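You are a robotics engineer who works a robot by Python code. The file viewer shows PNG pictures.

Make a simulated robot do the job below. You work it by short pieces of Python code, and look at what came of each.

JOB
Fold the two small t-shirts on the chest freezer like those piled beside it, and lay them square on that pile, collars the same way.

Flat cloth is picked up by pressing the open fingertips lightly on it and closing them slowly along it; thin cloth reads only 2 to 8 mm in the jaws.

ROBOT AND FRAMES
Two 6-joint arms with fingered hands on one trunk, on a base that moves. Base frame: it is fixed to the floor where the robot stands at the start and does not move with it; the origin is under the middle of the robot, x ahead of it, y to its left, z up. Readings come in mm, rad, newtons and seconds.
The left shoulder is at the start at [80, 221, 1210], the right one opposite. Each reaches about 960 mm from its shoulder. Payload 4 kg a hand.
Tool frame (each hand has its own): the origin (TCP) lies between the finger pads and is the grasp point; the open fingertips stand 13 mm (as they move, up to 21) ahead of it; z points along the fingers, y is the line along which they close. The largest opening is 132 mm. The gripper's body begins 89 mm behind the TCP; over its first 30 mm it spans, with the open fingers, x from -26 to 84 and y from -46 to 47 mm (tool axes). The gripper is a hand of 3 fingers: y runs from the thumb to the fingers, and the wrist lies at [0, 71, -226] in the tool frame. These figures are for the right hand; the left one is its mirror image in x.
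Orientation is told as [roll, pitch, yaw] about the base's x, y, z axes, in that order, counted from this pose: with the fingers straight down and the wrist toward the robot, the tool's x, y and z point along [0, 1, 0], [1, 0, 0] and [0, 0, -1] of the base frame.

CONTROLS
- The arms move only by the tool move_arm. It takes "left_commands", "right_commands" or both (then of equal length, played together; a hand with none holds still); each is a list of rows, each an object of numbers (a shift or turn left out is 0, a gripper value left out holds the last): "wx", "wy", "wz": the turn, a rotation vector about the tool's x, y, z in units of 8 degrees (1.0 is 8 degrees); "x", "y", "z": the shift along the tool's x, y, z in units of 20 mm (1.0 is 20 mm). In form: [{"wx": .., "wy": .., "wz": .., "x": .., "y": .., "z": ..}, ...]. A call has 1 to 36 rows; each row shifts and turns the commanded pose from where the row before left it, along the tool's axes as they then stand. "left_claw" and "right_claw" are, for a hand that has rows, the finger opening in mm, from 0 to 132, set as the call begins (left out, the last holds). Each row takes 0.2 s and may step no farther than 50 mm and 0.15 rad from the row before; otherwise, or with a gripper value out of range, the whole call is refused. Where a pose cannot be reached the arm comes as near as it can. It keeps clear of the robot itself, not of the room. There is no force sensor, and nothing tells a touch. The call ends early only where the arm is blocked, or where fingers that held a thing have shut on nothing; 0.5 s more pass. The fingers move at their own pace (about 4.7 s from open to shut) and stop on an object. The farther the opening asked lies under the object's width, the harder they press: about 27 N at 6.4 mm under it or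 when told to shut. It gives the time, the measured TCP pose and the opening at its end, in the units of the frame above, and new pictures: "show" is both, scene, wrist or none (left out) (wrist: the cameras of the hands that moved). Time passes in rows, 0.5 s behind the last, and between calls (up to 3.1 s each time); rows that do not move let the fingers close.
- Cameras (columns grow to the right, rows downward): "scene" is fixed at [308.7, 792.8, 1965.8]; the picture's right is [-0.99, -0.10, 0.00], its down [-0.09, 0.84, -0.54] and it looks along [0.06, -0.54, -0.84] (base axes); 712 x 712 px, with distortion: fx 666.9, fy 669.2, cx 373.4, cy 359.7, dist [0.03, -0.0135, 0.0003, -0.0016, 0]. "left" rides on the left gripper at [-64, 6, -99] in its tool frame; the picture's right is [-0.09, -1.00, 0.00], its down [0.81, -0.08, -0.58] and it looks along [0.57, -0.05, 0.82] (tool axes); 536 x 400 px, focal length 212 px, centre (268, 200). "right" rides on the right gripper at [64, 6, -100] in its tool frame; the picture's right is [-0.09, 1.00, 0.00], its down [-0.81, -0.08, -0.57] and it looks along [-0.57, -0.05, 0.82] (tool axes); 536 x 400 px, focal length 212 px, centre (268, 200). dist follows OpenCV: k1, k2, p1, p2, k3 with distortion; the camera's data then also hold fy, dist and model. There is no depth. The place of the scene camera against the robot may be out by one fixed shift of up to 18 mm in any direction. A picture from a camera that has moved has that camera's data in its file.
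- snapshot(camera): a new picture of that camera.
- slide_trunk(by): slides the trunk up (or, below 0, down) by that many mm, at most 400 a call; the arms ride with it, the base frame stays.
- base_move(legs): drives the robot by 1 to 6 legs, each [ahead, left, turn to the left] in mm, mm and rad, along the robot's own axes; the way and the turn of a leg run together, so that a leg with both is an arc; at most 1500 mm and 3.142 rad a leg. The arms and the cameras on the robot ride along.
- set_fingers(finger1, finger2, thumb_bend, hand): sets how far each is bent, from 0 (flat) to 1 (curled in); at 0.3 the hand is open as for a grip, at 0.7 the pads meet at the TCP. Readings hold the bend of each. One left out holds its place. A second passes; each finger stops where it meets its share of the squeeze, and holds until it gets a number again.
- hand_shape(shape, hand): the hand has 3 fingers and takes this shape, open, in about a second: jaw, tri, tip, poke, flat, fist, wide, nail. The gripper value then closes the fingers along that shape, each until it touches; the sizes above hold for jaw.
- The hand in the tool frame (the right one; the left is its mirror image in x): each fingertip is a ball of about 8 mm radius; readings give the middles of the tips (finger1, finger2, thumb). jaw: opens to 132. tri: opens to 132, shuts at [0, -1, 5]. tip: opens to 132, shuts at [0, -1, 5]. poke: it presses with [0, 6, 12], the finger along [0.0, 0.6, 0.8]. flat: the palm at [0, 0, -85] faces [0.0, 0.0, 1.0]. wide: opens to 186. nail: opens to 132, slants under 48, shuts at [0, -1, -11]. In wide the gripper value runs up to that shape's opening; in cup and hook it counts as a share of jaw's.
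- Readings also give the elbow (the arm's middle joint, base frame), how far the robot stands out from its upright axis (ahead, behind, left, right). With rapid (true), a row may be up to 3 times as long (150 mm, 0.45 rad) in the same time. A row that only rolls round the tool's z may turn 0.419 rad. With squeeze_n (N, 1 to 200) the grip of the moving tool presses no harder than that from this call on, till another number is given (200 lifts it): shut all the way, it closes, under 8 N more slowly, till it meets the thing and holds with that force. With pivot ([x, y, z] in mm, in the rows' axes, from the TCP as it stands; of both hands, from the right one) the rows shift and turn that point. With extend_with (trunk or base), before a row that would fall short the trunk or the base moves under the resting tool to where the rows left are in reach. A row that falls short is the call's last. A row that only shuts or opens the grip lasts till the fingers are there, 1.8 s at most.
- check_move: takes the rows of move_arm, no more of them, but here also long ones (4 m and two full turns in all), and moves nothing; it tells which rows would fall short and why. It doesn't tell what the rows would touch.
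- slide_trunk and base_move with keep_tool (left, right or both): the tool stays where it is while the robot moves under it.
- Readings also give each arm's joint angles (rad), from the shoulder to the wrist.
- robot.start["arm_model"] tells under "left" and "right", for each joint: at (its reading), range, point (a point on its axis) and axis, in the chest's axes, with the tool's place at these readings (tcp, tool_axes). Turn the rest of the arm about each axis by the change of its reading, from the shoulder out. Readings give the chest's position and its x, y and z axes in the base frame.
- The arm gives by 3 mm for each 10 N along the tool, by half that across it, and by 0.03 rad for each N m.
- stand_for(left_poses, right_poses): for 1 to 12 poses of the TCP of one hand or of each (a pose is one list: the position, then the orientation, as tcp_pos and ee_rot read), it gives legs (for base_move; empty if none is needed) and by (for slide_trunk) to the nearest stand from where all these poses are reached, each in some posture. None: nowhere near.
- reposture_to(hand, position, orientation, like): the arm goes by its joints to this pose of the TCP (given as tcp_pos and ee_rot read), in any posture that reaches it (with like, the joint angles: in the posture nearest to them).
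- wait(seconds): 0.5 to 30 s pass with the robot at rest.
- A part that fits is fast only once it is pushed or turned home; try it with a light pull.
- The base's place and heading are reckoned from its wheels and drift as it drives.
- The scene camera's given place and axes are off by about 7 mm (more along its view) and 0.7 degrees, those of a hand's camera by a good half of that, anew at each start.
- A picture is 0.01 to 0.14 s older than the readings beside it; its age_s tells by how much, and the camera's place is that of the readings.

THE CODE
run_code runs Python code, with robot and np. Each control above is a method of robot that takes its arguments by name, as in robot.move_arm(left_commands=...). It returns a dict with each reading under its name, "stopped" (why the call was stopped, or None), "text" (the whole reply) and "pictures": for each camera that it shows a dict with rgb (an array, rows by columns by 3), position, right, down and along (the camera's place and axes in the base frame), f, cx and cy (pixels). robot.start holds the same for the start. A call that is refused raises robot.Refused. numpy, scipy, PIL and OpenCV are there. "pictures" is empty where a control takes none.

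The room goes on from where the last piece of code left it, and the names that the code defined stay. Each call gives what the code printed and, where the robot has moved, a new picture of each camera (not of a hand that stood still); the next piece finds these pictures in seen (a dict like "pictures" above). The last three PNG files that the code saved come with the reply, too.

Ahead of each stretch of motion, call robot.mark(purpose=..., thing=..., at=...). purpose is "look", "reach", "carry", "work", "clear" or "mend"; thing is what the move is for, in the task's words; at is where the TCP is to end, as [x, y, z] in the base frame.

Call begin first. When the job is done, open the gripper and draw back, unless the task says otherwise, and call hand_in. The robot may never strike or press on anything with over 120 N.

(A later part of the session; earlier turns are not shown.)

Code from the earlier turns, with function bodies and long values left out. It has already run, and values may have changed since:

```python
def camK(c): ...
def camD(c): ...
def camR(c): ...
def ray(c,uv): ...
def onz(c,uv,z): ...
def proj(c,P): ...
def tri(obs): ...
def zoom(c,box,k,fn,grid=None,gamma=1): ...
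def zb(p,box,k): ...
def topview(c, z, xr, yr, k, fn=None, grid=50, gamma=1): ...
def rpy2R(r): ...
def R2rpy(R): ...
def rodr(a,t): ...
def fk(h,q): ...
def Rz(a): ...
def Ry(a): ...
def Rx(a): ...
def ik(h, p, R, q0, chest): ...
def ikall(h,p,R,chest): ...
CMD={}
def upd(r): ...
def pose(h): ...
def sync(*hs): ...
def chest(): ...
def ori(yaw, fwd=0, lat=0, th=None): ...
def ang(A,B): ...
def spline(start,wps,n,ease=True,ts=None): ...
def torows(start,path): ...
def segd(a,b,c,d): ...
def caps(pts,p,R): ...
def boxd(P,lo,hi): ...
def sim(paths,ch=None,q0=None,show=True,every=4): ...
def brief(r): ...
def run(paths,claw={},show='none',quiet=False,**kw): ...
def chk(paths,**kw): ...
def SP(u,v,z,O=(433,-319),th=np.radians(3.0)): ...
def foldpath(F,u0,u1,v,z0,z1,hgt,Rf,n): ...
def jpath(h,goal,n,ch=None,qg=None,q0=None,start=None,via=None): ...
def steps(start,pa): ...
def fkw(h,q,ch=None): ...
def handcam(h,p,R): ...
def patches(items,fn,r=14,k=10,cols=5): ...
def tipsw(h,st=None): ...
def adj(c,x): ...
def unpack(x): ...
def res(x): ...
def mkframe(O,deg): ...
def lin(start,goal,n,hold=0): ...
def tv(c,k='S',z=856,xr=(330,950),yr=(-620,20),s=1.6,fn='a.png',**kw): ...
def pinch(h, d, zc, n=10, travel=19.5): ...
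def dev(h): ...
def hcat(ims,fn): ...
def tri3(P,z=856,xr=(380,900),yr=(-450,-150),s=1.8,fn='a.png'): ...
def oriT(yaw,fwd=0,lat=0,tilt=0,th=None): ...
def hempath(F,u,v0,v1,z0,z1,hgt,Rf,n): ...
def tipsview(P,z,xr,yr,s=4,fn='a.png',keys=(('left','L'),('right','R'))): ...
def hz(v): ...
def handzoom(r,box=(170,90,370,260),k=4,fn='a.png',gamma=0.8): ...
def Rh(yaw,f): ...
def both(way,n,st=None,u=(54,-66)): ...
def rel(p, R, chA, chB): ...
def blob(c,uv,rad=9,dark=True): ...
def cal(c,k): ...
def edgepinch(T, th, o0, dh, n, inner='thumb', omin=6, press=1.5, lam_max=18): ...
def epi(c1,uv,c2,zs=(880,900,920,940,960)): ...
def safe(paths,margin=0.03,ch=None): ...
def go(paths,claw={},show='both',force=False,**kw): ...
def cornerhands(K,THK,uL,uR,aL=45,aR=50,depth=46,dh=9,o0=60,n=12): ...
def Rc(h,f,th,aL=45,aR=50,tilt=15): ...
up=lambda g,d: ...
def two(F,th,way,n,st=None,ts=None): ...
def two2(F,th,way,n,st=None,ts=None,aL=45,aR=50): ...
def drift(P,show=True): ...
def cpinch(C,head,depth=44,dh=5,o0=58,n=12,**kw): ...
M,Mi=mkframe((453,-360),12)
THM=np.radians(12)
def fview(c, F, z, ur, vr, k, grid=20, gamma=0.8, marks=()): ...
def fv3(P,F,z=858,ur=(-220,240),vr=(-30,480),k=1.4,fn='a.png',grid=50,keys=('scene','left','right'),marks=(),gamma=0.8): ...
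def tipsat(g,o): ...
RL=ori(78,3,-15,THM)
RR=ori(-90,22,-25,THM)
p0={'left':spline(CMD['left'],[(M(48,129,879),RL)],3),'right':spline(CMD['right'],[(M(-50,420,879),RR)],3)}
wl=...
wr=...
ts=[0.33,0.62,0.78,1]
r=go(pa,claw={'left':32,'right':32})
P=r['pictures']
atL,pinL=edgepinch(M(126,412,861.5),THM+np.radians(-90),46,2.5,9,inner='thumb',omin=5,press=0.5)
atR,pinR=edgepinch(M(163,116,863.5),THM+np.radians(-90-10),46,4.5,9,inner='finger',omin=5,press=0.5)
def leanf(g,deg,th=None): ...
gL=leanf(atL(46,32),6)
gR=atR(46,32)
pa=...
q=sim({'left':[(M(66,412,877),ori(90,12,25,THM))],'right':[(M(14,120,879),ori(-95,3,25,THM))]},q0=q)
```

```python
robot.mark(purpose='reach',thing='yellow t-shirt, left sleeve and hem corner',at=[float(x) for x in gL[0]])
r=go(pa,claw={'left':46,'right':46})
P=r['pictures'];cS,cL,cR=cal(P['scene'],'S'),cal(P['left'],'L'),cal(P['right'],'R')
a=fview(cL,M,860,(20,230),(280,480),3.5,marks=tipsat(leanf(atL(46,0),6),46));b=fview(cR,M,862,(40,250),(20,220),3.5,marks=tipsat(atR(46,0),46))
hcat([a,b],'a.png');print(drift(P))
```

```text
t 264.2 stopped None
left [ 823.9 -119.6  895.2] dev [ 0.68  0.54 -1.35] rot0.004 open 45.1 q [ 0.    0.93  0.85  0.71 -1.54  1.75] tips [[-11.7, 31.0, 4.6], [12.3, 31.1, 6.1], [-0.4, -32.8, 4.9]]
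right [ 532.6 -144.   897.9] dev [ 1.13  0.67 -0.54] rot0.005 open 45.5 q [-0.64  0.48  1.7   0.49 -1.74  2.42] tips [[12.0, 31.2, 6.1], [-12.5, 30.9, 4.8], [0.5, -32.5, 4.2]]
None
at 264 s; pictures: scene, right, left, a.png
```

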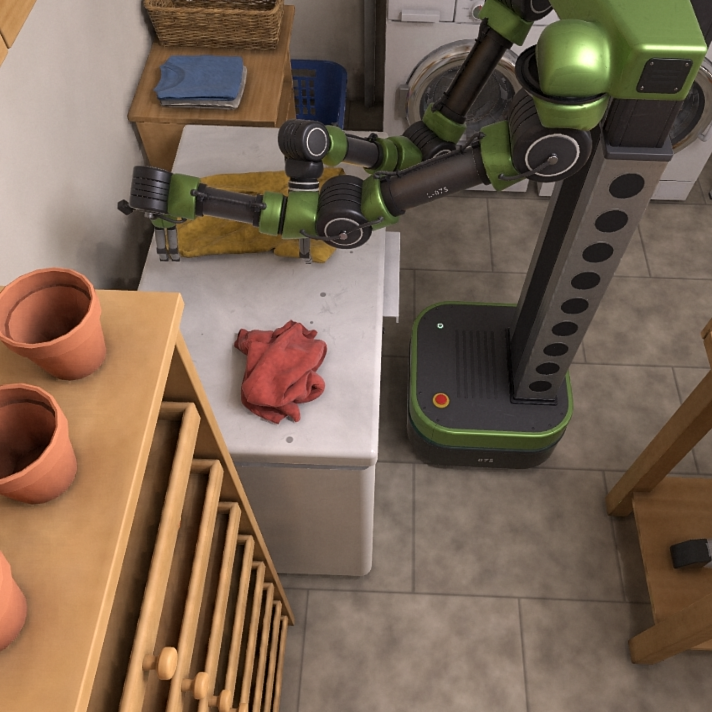

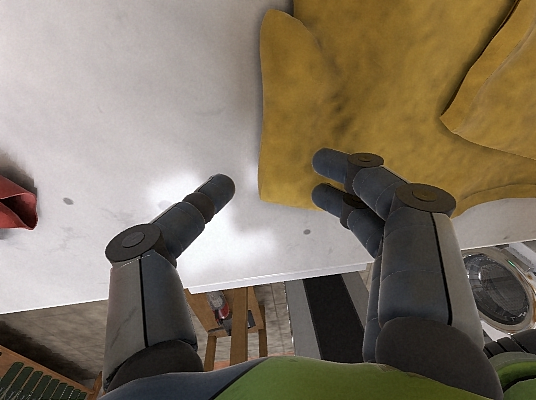

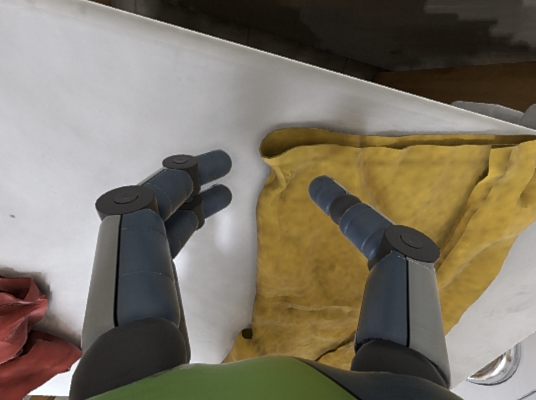

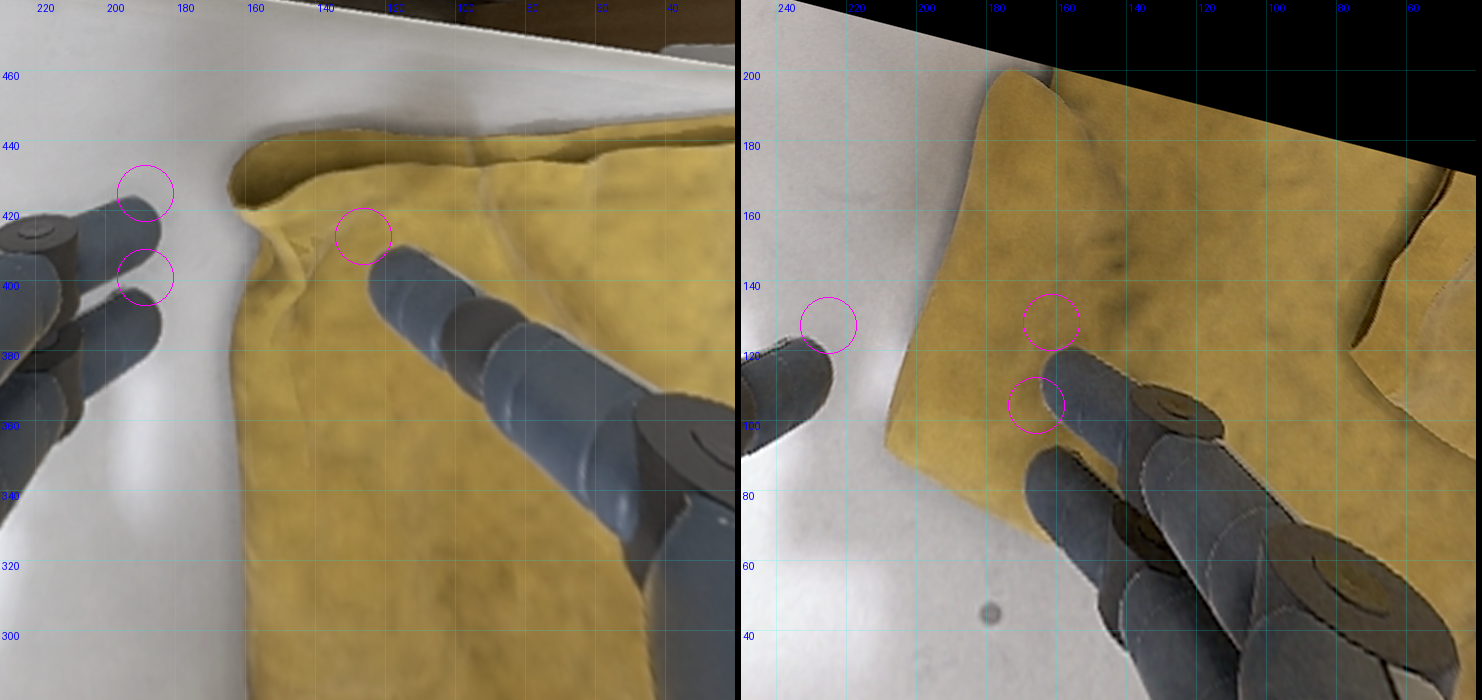

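```python
pa={'left':spline(CMD['left'],[up(leanf(atL(46,0),6),1)],4),'right':spline(CMD['right'],[up(atR(46,0),1)],4)}
r=go(pa,show='none')
pl=[up(leanf(g,6),1) for g in pinL];pr=pinR
pl+=[pl[-1]];pr=pr+[pr[-1]]
r=go({'left':pl,'right':pr},claw={'left':0,'right':0},show='none')
print(Mi(CMD['left'][0]),Mi(CMD['right'][0]))
uL=Mi(CMD['left'][0]);uR=Mi(CMD['right'][0])
pa={'left':spline(CMD['left'],[(M(uL[0]+14,412,874),ori(90,8,0,THM)),(M(uL[0]+12,412,888),ori(90,9,2,THM))],5),'right':spline(CMD['right'],[(M(uR[0]-2,uR[1],892),ori(-99,1,2,THM))],5)}
robot.mark(purpose='work',thing='fold the left side of the yellow t-shirt',at=[float(x) for x in M(66,412,877)])
r=go(pa)
P=r['pictures']
handzoom(r,(130,60,430,320),2.8,'b.png')
```

```text
t 265.5 stopped None
left [ 823.7 -119.5  866.6] dev [0.48 0.64 1.05] rot0.007 open 45.5 q [-0.    0.93  0.77  0.71 -1.48  1.7 ] tips [[-11.7, 31.0, 4.6], [11.9, 31.1, 5.1], [-0.4, -32.8, 4.9]]
right [ 532.7 -145.   867.4] dev [ 1.23 -0.33 -0.04] rot0.003 open 45.5 q [-0.64  0.45  1.66  0.48 -1.67  2.39] tips [[11.4, 31.6, 5.3], [-12.5, 30.9, 4.8], [0.5, -32.5, 4.2]]
t 268.1 stopped None
left [ 828.  -140.   866.5] dev [ 0.57 -0.07  1.48] rot0.010 open 0.0 q [-0.01  0.93  0.74  0.78 -1.45  1.68] tips [[-12.0, 10.5, 6.8], [12.6, 9.5, 5.9], [-0.3, -3.9, 6.3]]
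right [ 533.4 -165.3  867.4] dev [ 1.24 -0.68  1.56] rot0.004 open 0.0 q [-0.66  0.47  1.64  0.38 -1.77  2.39] tips [[12.4, 5.5, 6.3], [-11.9, 5.0, 6.4], [0.2, -8.5, 4.6]]
[137.42 412.  ] [174.65 118.05]
t 269.9 stopped None
left [ 825.6 -127.8  887.3] dev [ 0.67  0.39 -0.7 ] rot0.005 open 0.0 q [-0.04  0.9   0.9   0.62 -1.51  1.76] tips [[-12.5, 7.4, 5.9], [11.7, 6.2, 4.7], [-0.5, -4.0, 5.0]]
right [ 533.9 -166.8  891.7] dev [ 1.32 -0.22 -0.3 ] rot0.013 open 0.0 q [-0.57  0.4   1.79  0.59 -1.7   2.37] tips [[11.7, 5.0, 5.9], [-11.9, 5.0, 6.4], [0.2, -8.5, 4.6]]
at 270 s; pictures: scene, right, left, b.png
```

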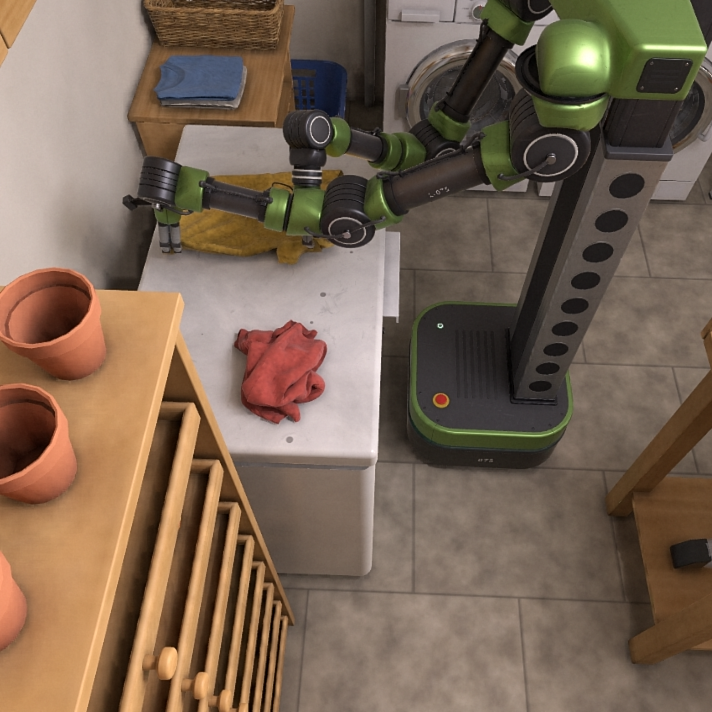

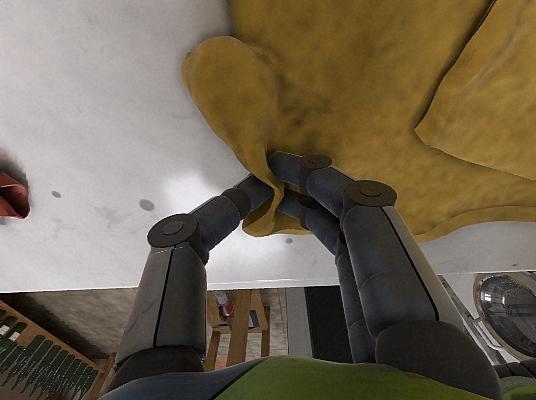

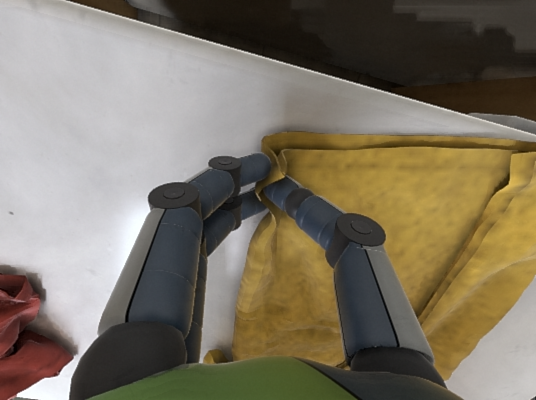

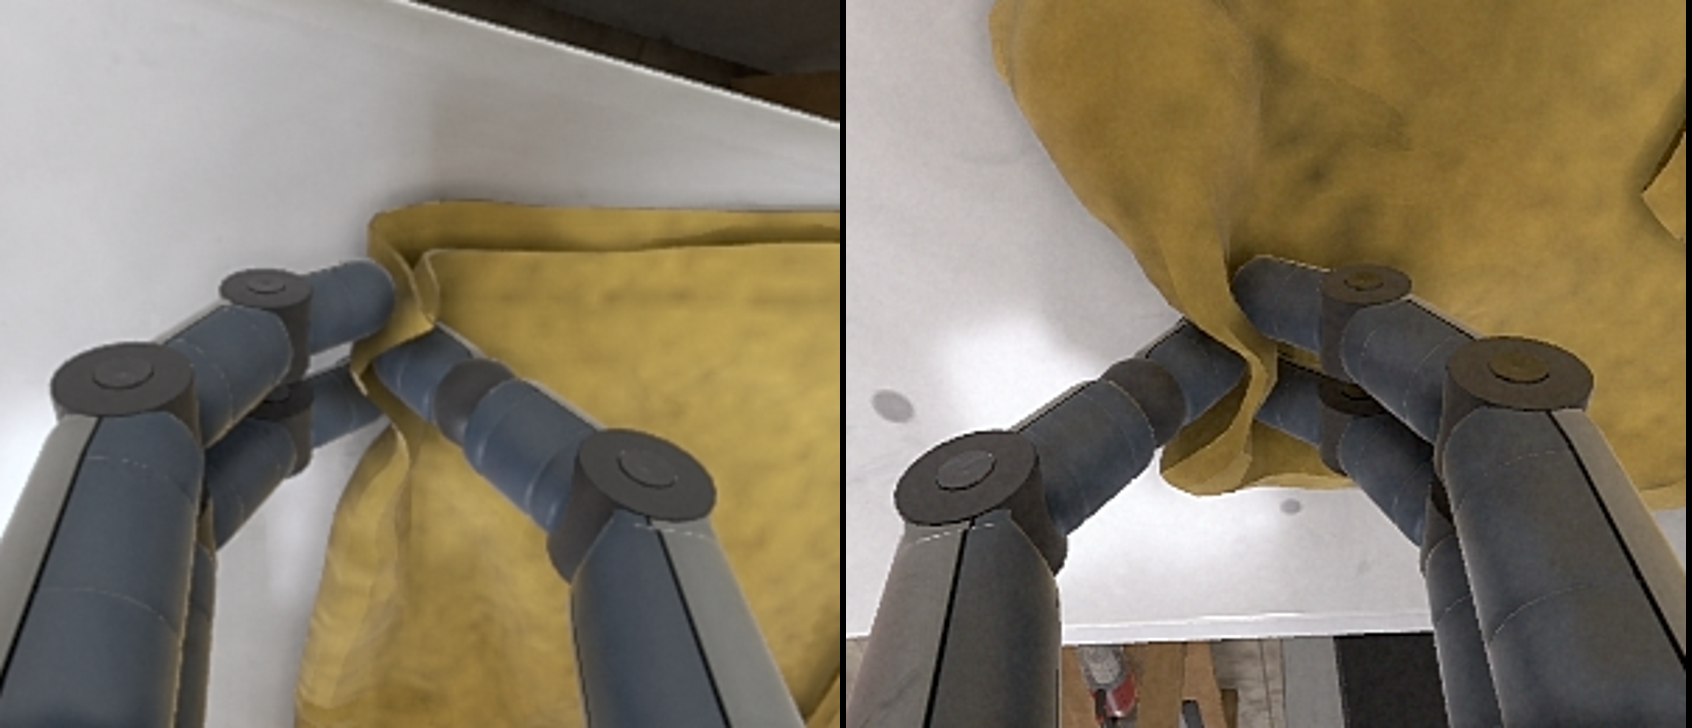

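```python
wl=[(M(131,412,897),ori(90,12,7,THM)),(M(109,412,902),ori(90,15,13,THM)),(M(87,412,896),ori(90,18,19,THM)),(M(75,412,886),ori(90,20,23,THM)),(M(70,412,879),ori(90,21,25,THM))]
wr=[(M(140,119,916),ori(-98,2,7,THM)),(M(100,120,928),ori(-97,3,13,THM)),(M(60,121,920),ori(-96,3,19,THM)),(M(34,122,900),ori(-95,3,23,THM)),(M(22,122,884),ori(-95,3,25,THM))]
ts=[0.22,0.45,0.68,0.87,1]
pa={'left':spline(CMD['left'],wl,16,ts=ts),'right':spline(CMD['right'],wr,16,ts=ts)}
sim(pa,every=5)
r=go(pa)
P=r['pictures']
fv3(P,M,z=860,ur=(-150,200),vr=(-30,480),k=1.7)
```

```text
0 | l [ 826 -131  890] q[-0.05  0.9   0.89  0.61 -1.5   1.76] e0 dq0.02 freezer100 | r [ 534 -171  897] q[-0.55  0.39  1.81  0.62 -1.71  2.36] e0 dq0.03 freezer68  self32 
 5 | l [ 831 -157  900] q[-0.14  0.9   0.92  0.45 -1.48  1.8 ] e0 dq0.04 freezer108 | r [ 545 -219  924] q[-0.39  0.35  1.92  0.81 -1.76  2.31] e0 dq0.05 freezer63  self42 
10 | l [ 839 -193  894] q[-0.26  0.93  0.84  0.24 -1.39  1.82] e0 dq0.03 freezer94 | r [ 561 -284  916] q[-0.16  0.28  1.92  1.07 -1.77  2.17] e0 dq0.04 freezer66  self75 
15 | l [ 841 -206  879] q[-0.3   0.95  0.75  0.14 -1.32  1.82] e0 dq0.01 freezer74 | r [ 568 -313  884] q[-0.06  0.24  1.84  1.18 -1.76  2.03] e0 dq0.02 freezer72  self101 
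t 274.3 stopped None
left [ 841.6 -206.5  876.7] dev [ 0.16 -0.63 -2.3 ] rot0.002 open 0.0 q [-0.3   0.93  0.78  0.14 -1.33  1.82] tips [[-12.5, 7.4, 5.9], [11.7, 6.2, 4.7], [-0.5, -4.0, 5.0]]
right [ 567.9 -313.   884.2] dev [0.14 0.12 0.2 ] rot0.007 open 0.0 q [-0.07  0.24  1.84  1.17 -1.76  2.04] tips [[11.7, 5.0, 5.9], [-12.4, 5.3, 5.3], [0.2, -8.5, 4.6]]
at 274 s; pictures: scene, right, left, a.png
```

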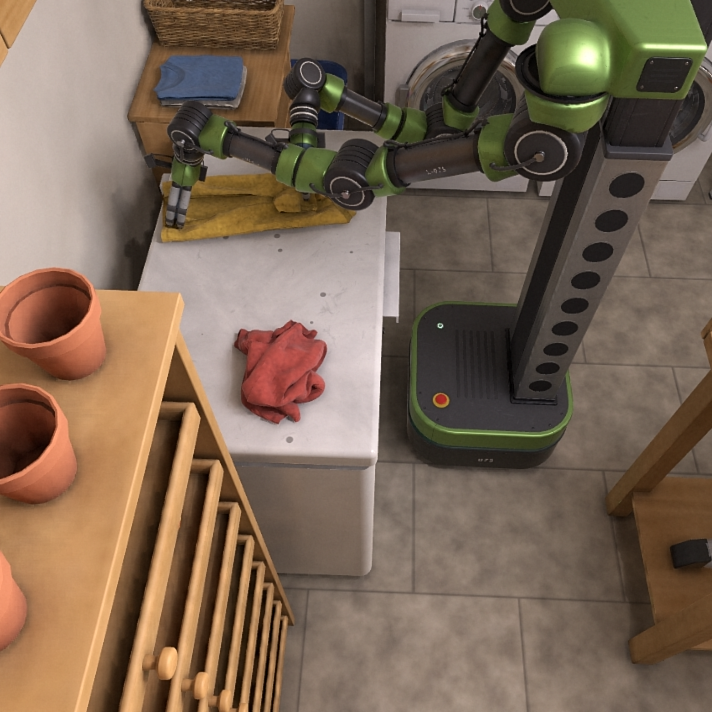

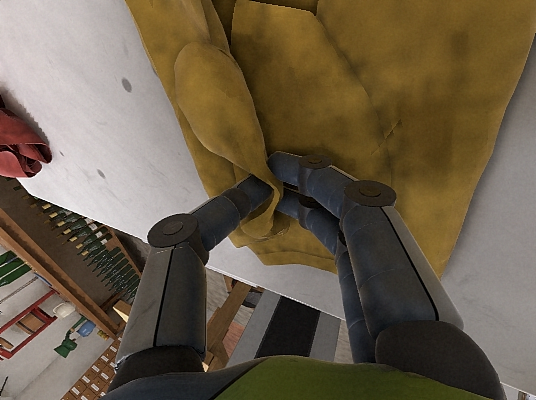

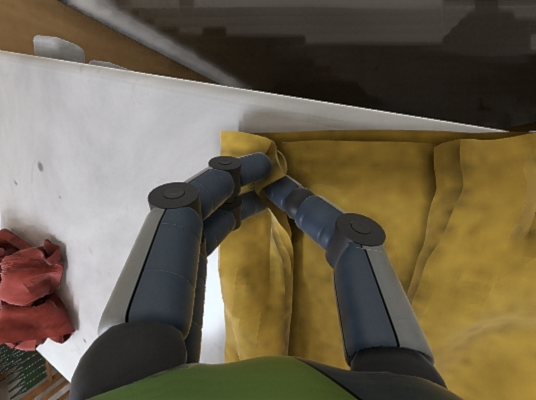

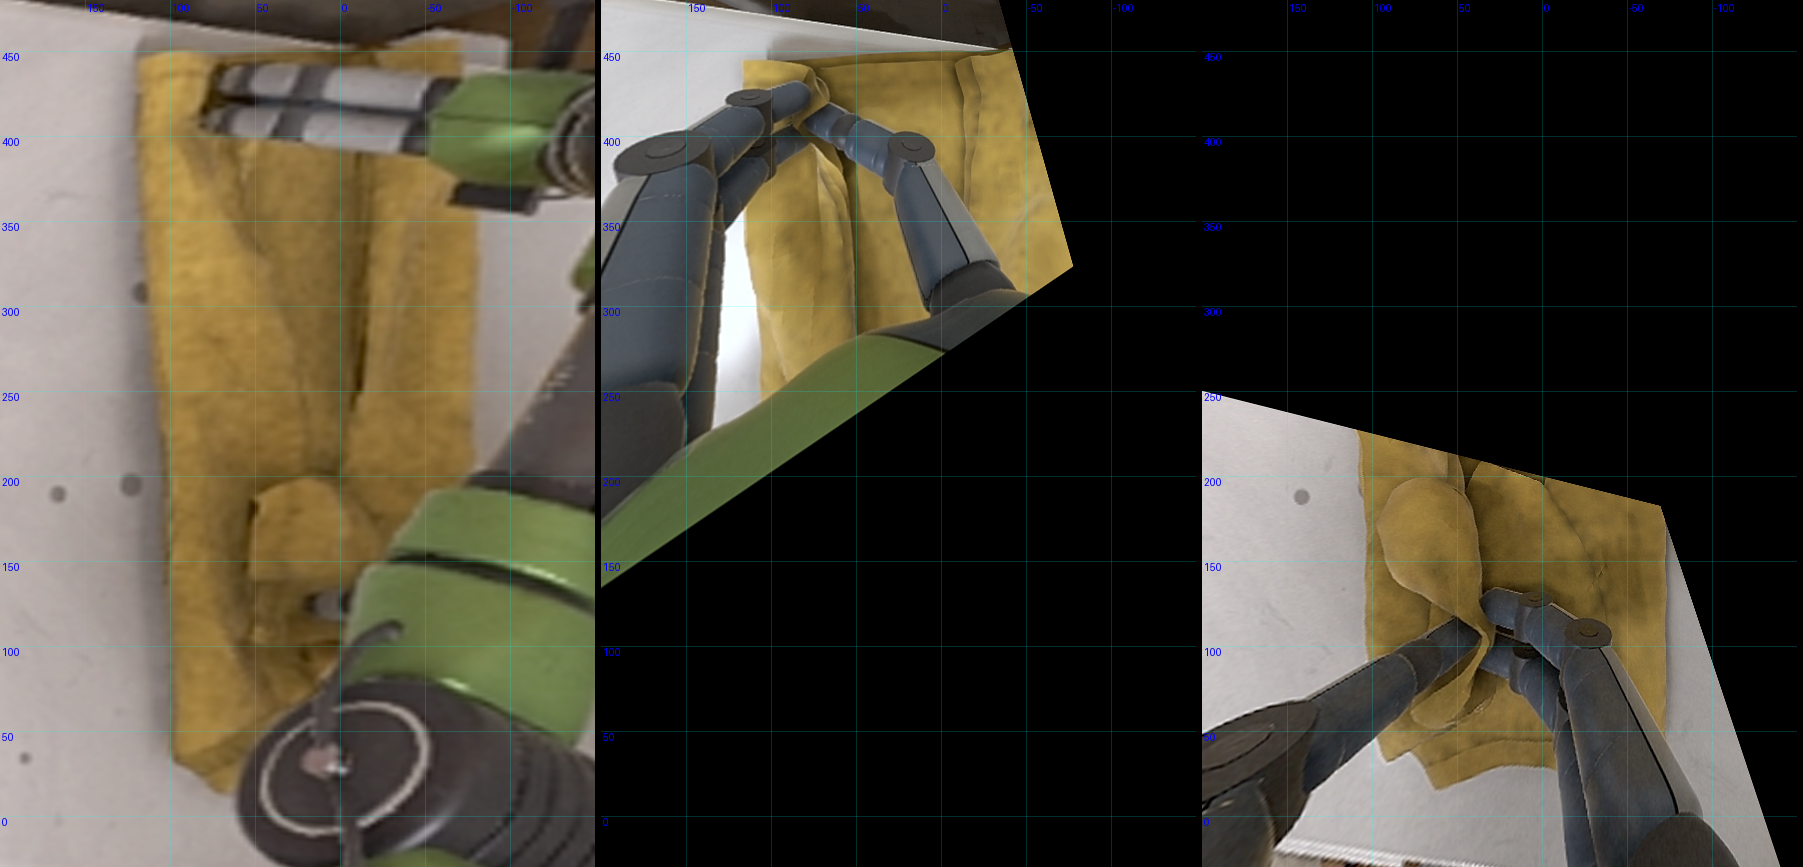

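```python
p0={'left':spline(CMD['left'],[(M(62,412,879),ori(90,21,22,THM))],2),'right':spline(CMD['right'],[(M(22,122,881),ori(-95,3,22,THM))],2)}
r=go(p0,show='none',quiet=True)
wl=[(M(50,412,880),ori(90,20,6,THM)),(M(22,412,880),ori(90,19,0,THM)),(M(5,410,883),ori(90,19,0,THM)),(M(15,400,930),ori(90,17,0,THM))]
wr=[(M(18,122,886),ori(-95,3,10,THM)),(M(16,122,900),ori(-95,3,5,THM)),(M(24,124,918),ori(-93,3,2,THM)),(M(45,128,930),ori(-92,3,0,THM))]
ts=[0.36,0.62,0.78,1]
pa={'left':spline(CMD['left'],wl,14,ts=ts,ease=False),'right':spline(CMD['right'],wr,14,ts=ts,ease=False)}
sim(pa,every=7)
robot.mark(purpose='clear',thing='left side fold of the yellow t-shirt',at=[float(x) for x in wl[-1][0]])
r=go(pa,claw={'left':30,'right':34})
P=r['pictures']
fv3(P,M,z=864,ur=(-150,200),vr=(-30,480),k=1.7)
zoom(P['right'],(120,20,420,300),3,'b.png',grid=20,gamma=0.75)
```

```text
0 | l [ 843 -214  879] q[-0.28  0.91  0.82  0.24 -1.31  1.81] e0 dq0.06 freezer79 | r [ 568 -314  881] q[-0.1   0.25  1.86  1.08 -1.79  2.05] e0 dq0.04 freezer73  self100 
 7 | l [ 851 -247  880] q[-0.23  0.88  0.87  0.55 -1.23  1.78] e0 dq0.03 freezer86 | r [ 569 -319  896] q[-0.2   0.3   1.92  0.85 -1.9   2.12] e0 dq0.02 freezer64  self90 
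13 | l [ 841 -262  930] q[-0.24  0.9   0.97  0.55 -1.36  1.88] e0 dq0.07 freezer137 | r [ 569 -289  930] q[-0.31  0.4   1.92  0.75 -1.98  2.18] e0 dq0.02 freezer57  self45 
right row 12 e0.0 [-0.29  0.39  1.93  0.77 -1.98  2.17]
Traceback (most recent call last):
  File "code115", line 9, in <module>
    r=go(pa,claw={'left':30,'right':34})
  File "code65", line 13, in go
    if not force: assert safe(paths),'path not safe'
                         ~~~~^^^^^^^
AssertionError: path not safe
at 276 s; pictures: scene, right, left
```

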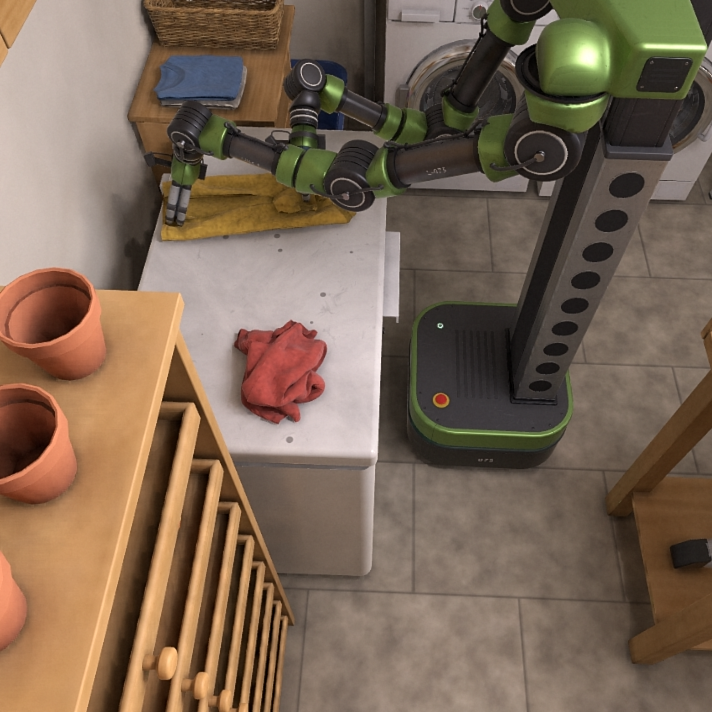

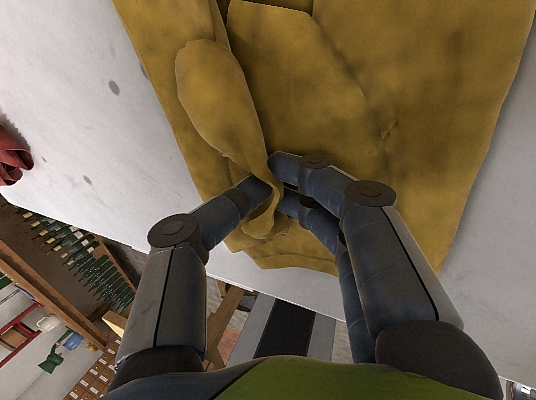

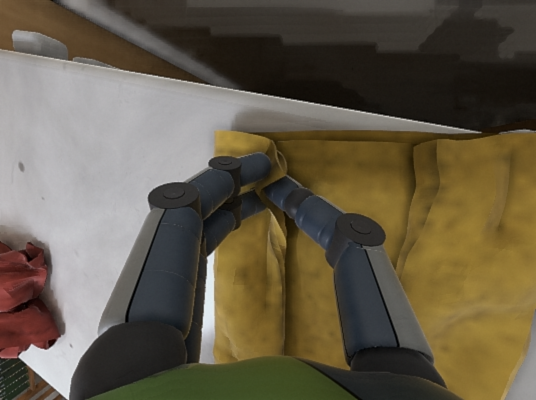

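```python
wl=[(M(50,412,880),ori(90,20,6,THM)),(M(22,412,880),ori(90,19,0,THM)),(M(8,410,886),ori(90,19,0,THM)),(M(45,395,930),ori(90,15,-3,THM))]
wr=[(M(18,122,886),ori(-95,5,10,THM)),(M(16,122,900),ori(-95,7,5,THM)),(M(24,124,916),ori(-93,9,2,THM)),(M(45,128,925),ori(-92,10,0,THM))]
pa={'left':spline(CMD['left'],wl,14,ts=ts,ease=False),'right':spline(CMD['right'],wr,14,ts=ts,ease=False)}
sim(pa,every=7)
r=go(pa,claw={'left':30,'right':34})
P=r['pictures']
fv3(P,M,z=864,ur=(-150,200),vr=(-30,480),k=1.7)
zoom(P['right'],(120,20,420,300),3,'b.png',grid=20,gamma=0.75)
```

```text
0 | l [ 843 -214  879] q[-0.28  0.91  0.82  0.24 -1.31  1.81] e0 dq0.06 freezer79 | r [ 568 -314  881] q[-0.1   0.25  1.86  1.08 -1.78  2.04] e0 dq0.04 freezer74  self100 
 7 | l [ 851 -248  880] q[-0.23  0.88  0.87  0.55 -1.23  1.78] e0 dq0.03 freezer86 | r [ 569 -319  897] q[-0.2   0.27  1.97  0.83 -1.86  2.08] e0 dq0.03 freezer70  self92 
13 | l [ 830 -234  930] q[-0.18  0.86  1.05  0.63 -1.42  1.88] e0 dq0.10 freezer138 | r [ 569 -289  925] q[-0.32  0.33  2.    0.7  -1.91  2.1 ] e0 dq0.02 freezer64  self73 
t 282.2 stopped None
left [ 830.3 -234.1  928. ] dev [ 0.29 -0.24 -2.  ] rot0.009 open 31.1 q [-0.18  0.85  1.07  0.61 -1.43  1.89] tips [[-12.8, 23.6, 4.8], [11.7, 21.8, 5.0], [0.6, -24.5, 3.8]]
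right [ 569.4 -289.3  925.1] dev [0.55 0.07 0.1 ] rot0.008 open 35.5 q [-0.32  0.33  2.01  0.7  -1.91  2.1 ] tips [[11.5, 25.8, 5.3], [-11.4, 25.1, 5.5], [0.1, -25.6, 3.5]]
at 282 s; pictures: scene, right, left, a.png, b.png
```

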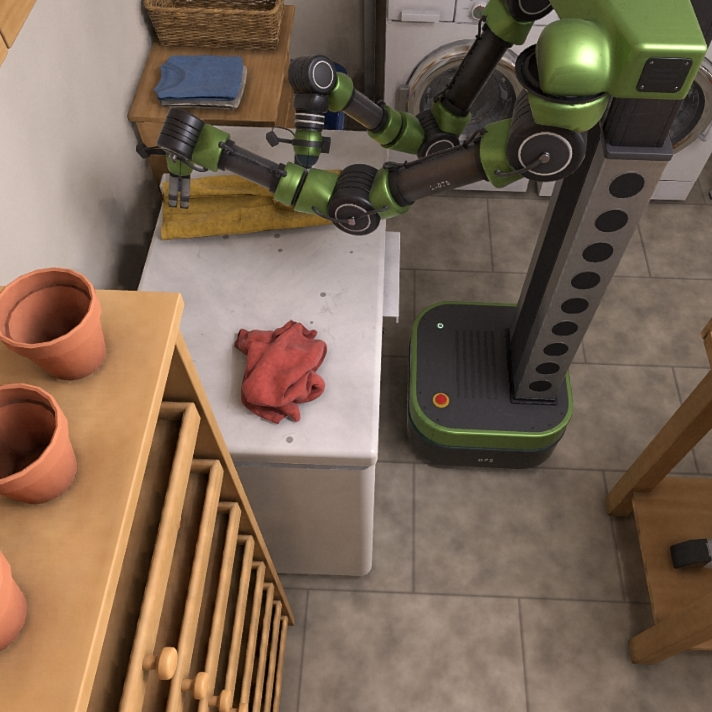

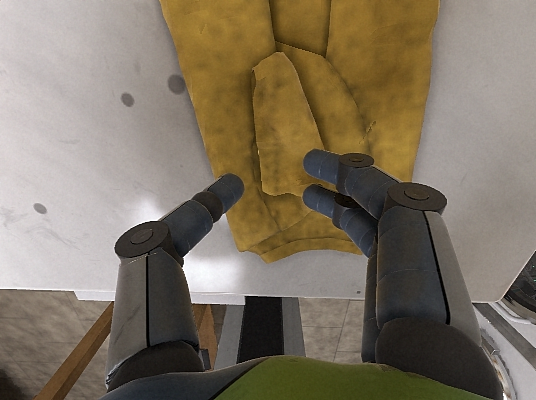

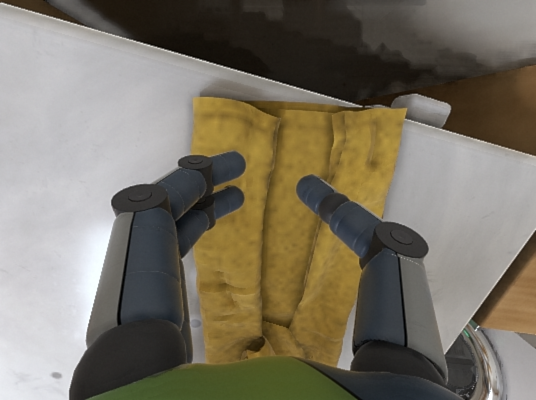

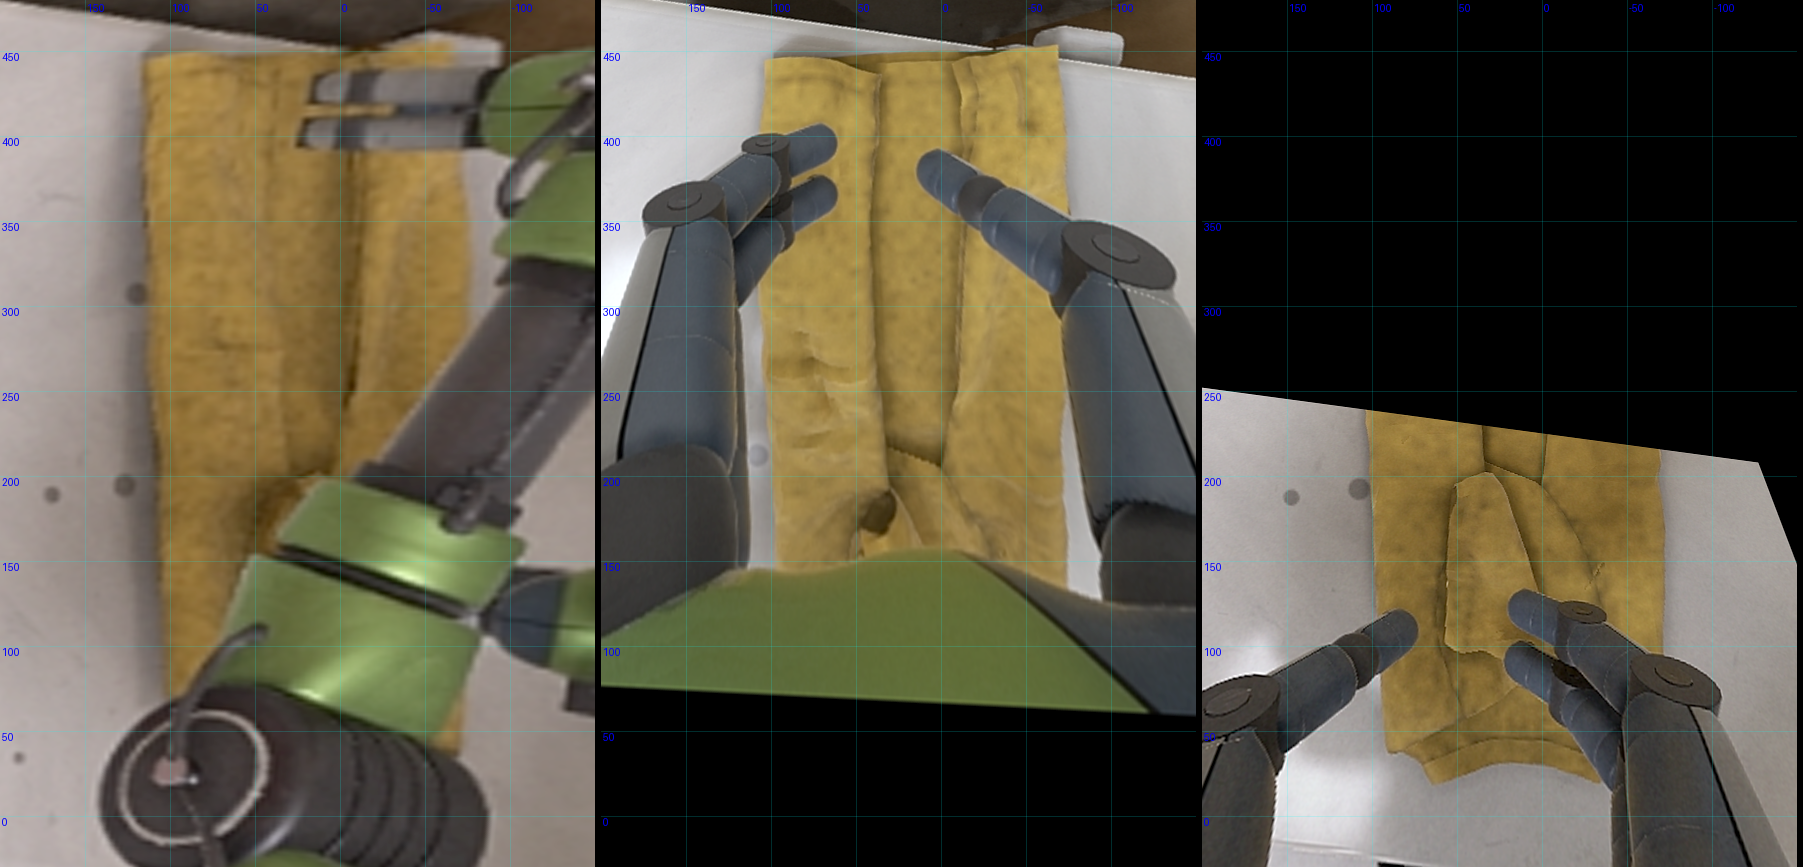

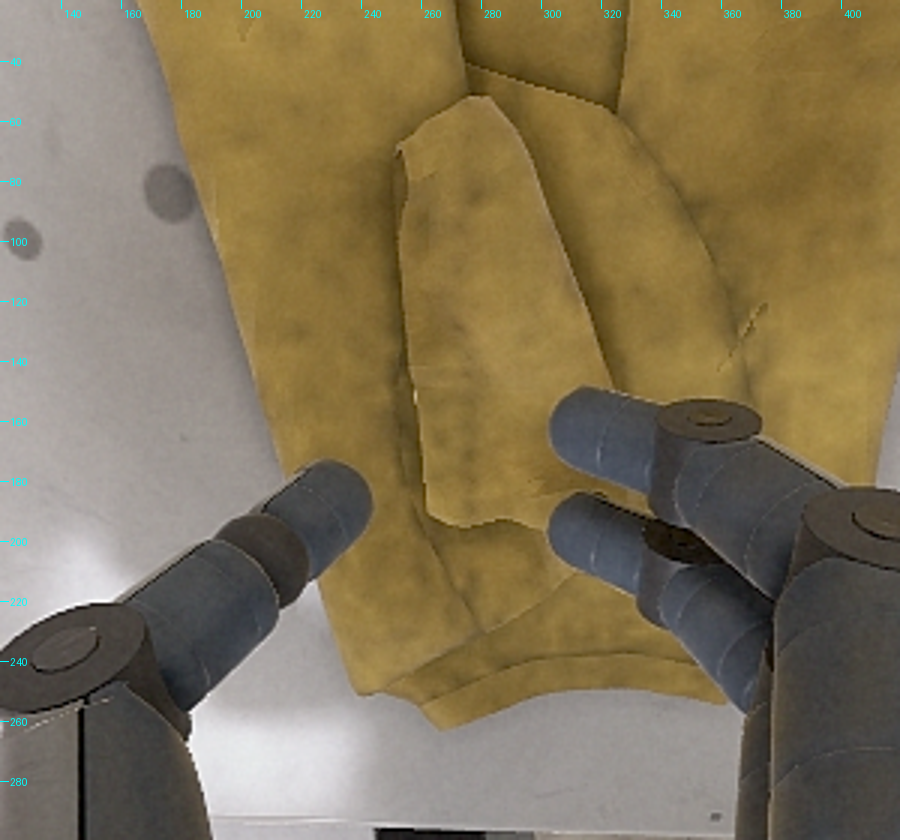

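```python
atR,pinR=edgepinch(M(26,120,868.5),THM+np.radians(-90),32,0,7,inner='finger',omin=5,press=0)
g0=leanf(atR(32,0.5),8)
print(Mi(g0[0]),g0[0][2],[np.r_[Mi(t),t[2]].round() for t in tipsat(g0,35)])
pa={'right':spline(CMD['right'],[up(g0,20),g0],6)}
sim(pa)
robot.mark(purpose='reach',thing='left cuff of the yellow t-shirt',at=[float(x) for x in g0[0]])
r=go(pa)
P=r['pictures']
zoom(P['right'],(150,20,420,300),3,'b.png',grid=20,gamma=0.75)
```

```text
[ 50.5 120. ] 874.2 [array([ 25., 133., 871.]), array([ 25., 109., 868.]), array([ 76., 121., 870.])]
 0 | r [ 566 -288  919] q[-0.33  0.32  2.    0.7  -1.9   2.09] e0 dq0.02 freezer65  self73 
 4 | r [ 560 -286  880] q[-0.33  0.27  1.94  0.69 -1.85  2.02] e0 dq0.02 freezer74  self89 
 5 | r [ 560 -286  874] q[-0.33  0.26  1.93  0.69 -1.84  2.01] e0 dq0.01 freezer75  self92 
t 283.9 stopped None
left [ 830.2 -234.   928.1] dev [ 0.19 -0.14 -1.9 ] rot0.009 open 31.1 q [-0.18  0.85  1.07  0.61 -1.42  1.89] tips [[-12.8, 23.6, 4.8], [11.7, 21.8, 5.0], [0.6, -24.5, 3.8]]
right [ 560.3 -285.   874.6] dev [0.42 0.65 0.4 ] rot0.007 open 35.5 q [-0.34  0.26  1.94  0.69 -1.84  2.02] tips [[11.6, 24.6, 5.8], [-11.4, 25.1, 5.5], [0.1, -25.6, 3.5]]
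at 284 s; pictures: scene, right, b.png
```

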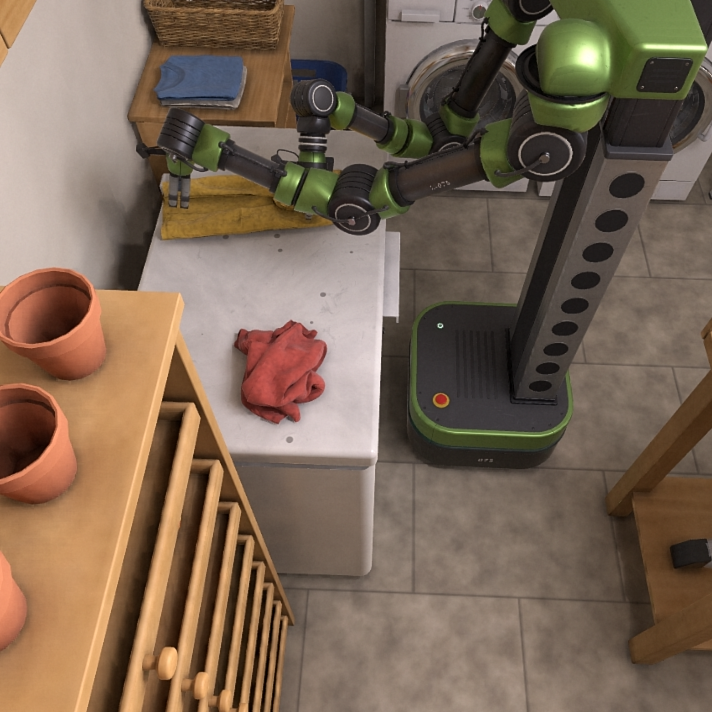

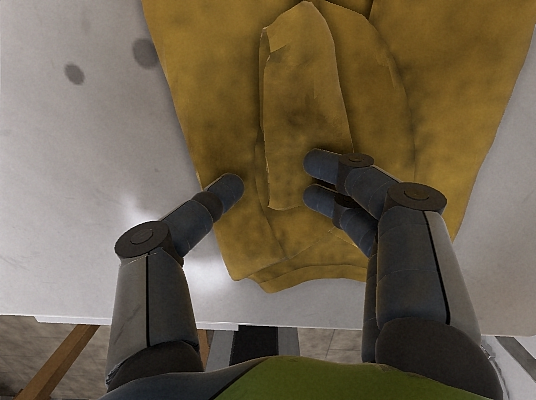

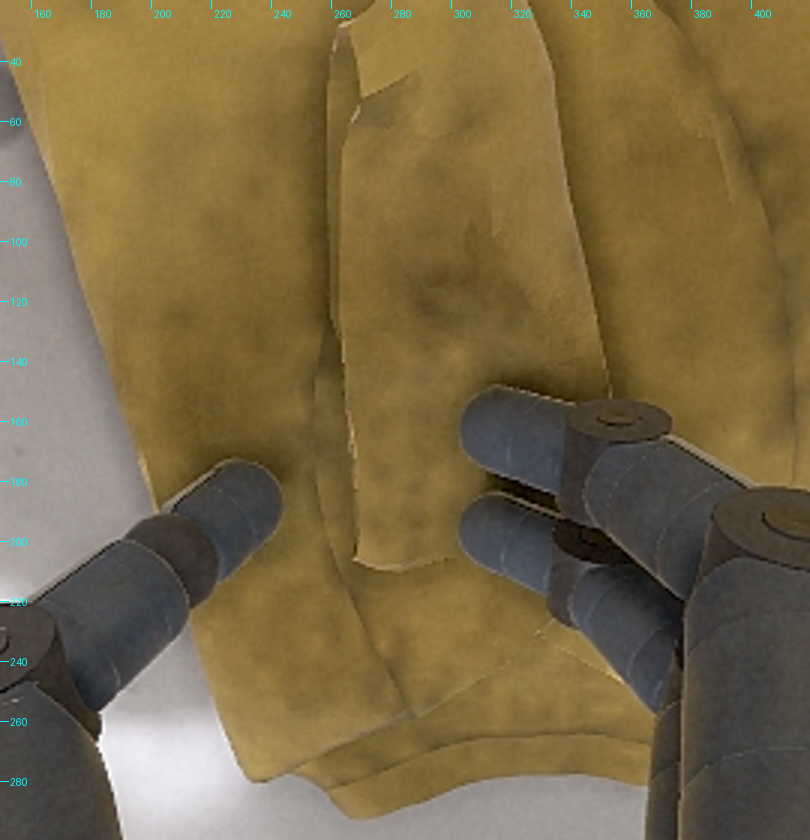

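```python
pr=[leanf(g,8) for g in pinR];pr=[up(g,min(1.0,0.25*i)) for i,g in enumerate(pr)];pr+=[pr[-1]]
pr+=spline(pr[-1],[(M(33,121,896),ori(-92,9,0,THM))],4)
r=go({'right':pr},claw={'right':0})
P=r['pictures']
zoom(P['right'],(150,20,420,300),3,'b.png',grid=20,gamma=0.75)
```

```text
t 286.9 stopped None
left [ 830.2 -234.   928.1] dev [ 0.19 -0.14 -1.9 ] rot0.009 open 31.1 q [-0.18  0.85  1.07  0.61 -1.43  1.89] tips [[-12.8, 23.6, 4.8], [11.7, 21.8, 5.0], [0.6, -24.5, 3.8]]
right [ 564.6 -302.2  895.4] dev [ 0.11  0.36 -0.6 ] rot0.004 open 0.0 q [-0.3   0.27  1.99  0.7  -1.88  2.05] tips [[11.7, 5.2, 5.5], [-12.1, 6.7, 5.5], [1.3, -5.3, 4.4]]
at 287 s; pictures: scene, right, b.png
```

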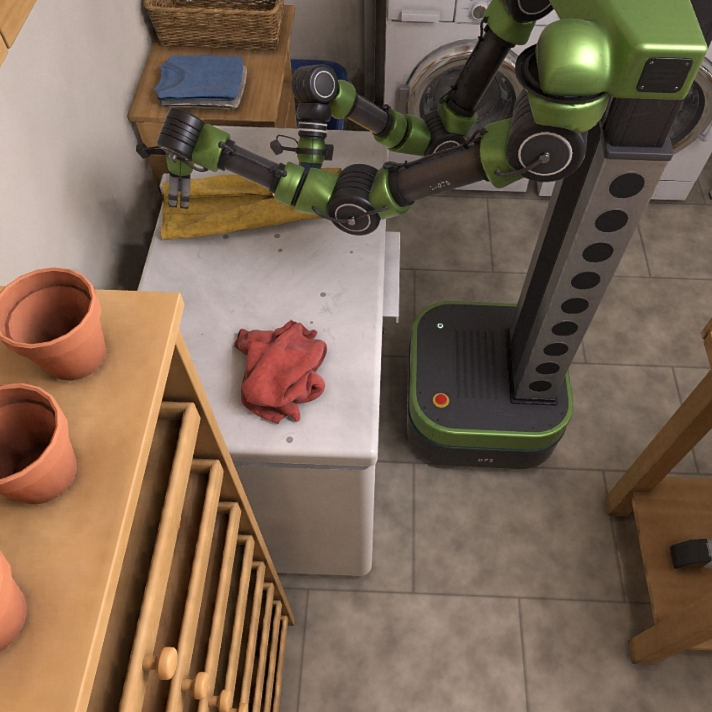

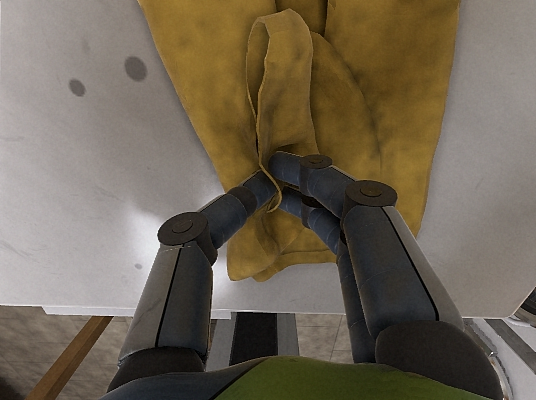

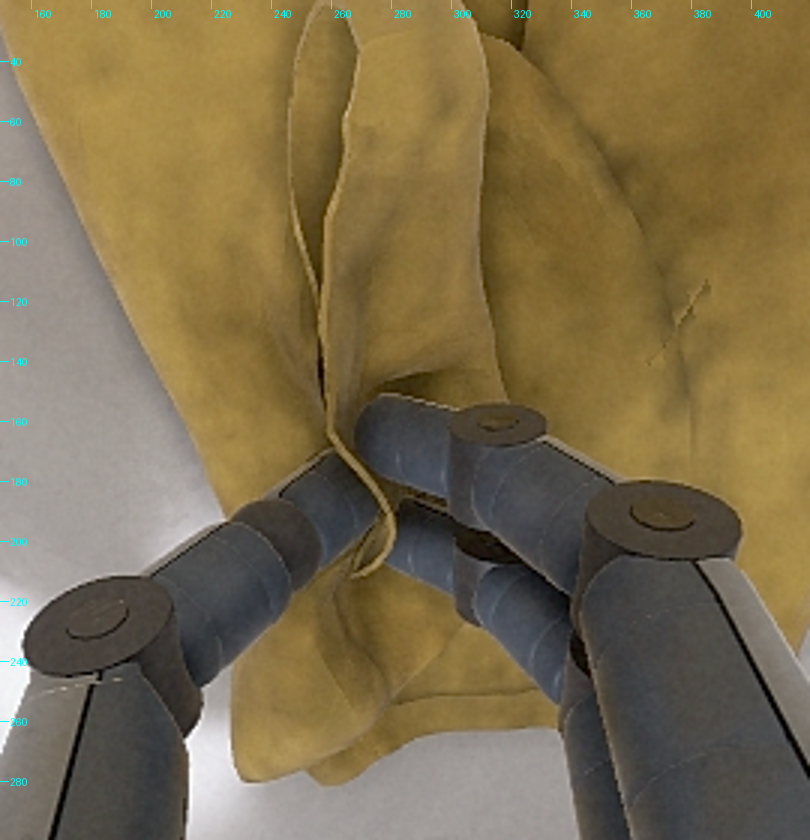

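```python
P={k:robot.snapshot(camera=k)['pictures'][k] for k in('scene','left','right')}
fv3(P,M,z=860,ur=(-120,170),vr=(-10,300),k=2.2,grid=20)
zoom(P['scene'],(230,160,370,250),7,'b.png',grid=20,gamma=0.75)
zoom(P['left'],(190,270,360,380),6,'c.png',grid=20,gamma=0.75)
```

```text
at 287 s; pictures: a.png, b.png, c.png
```

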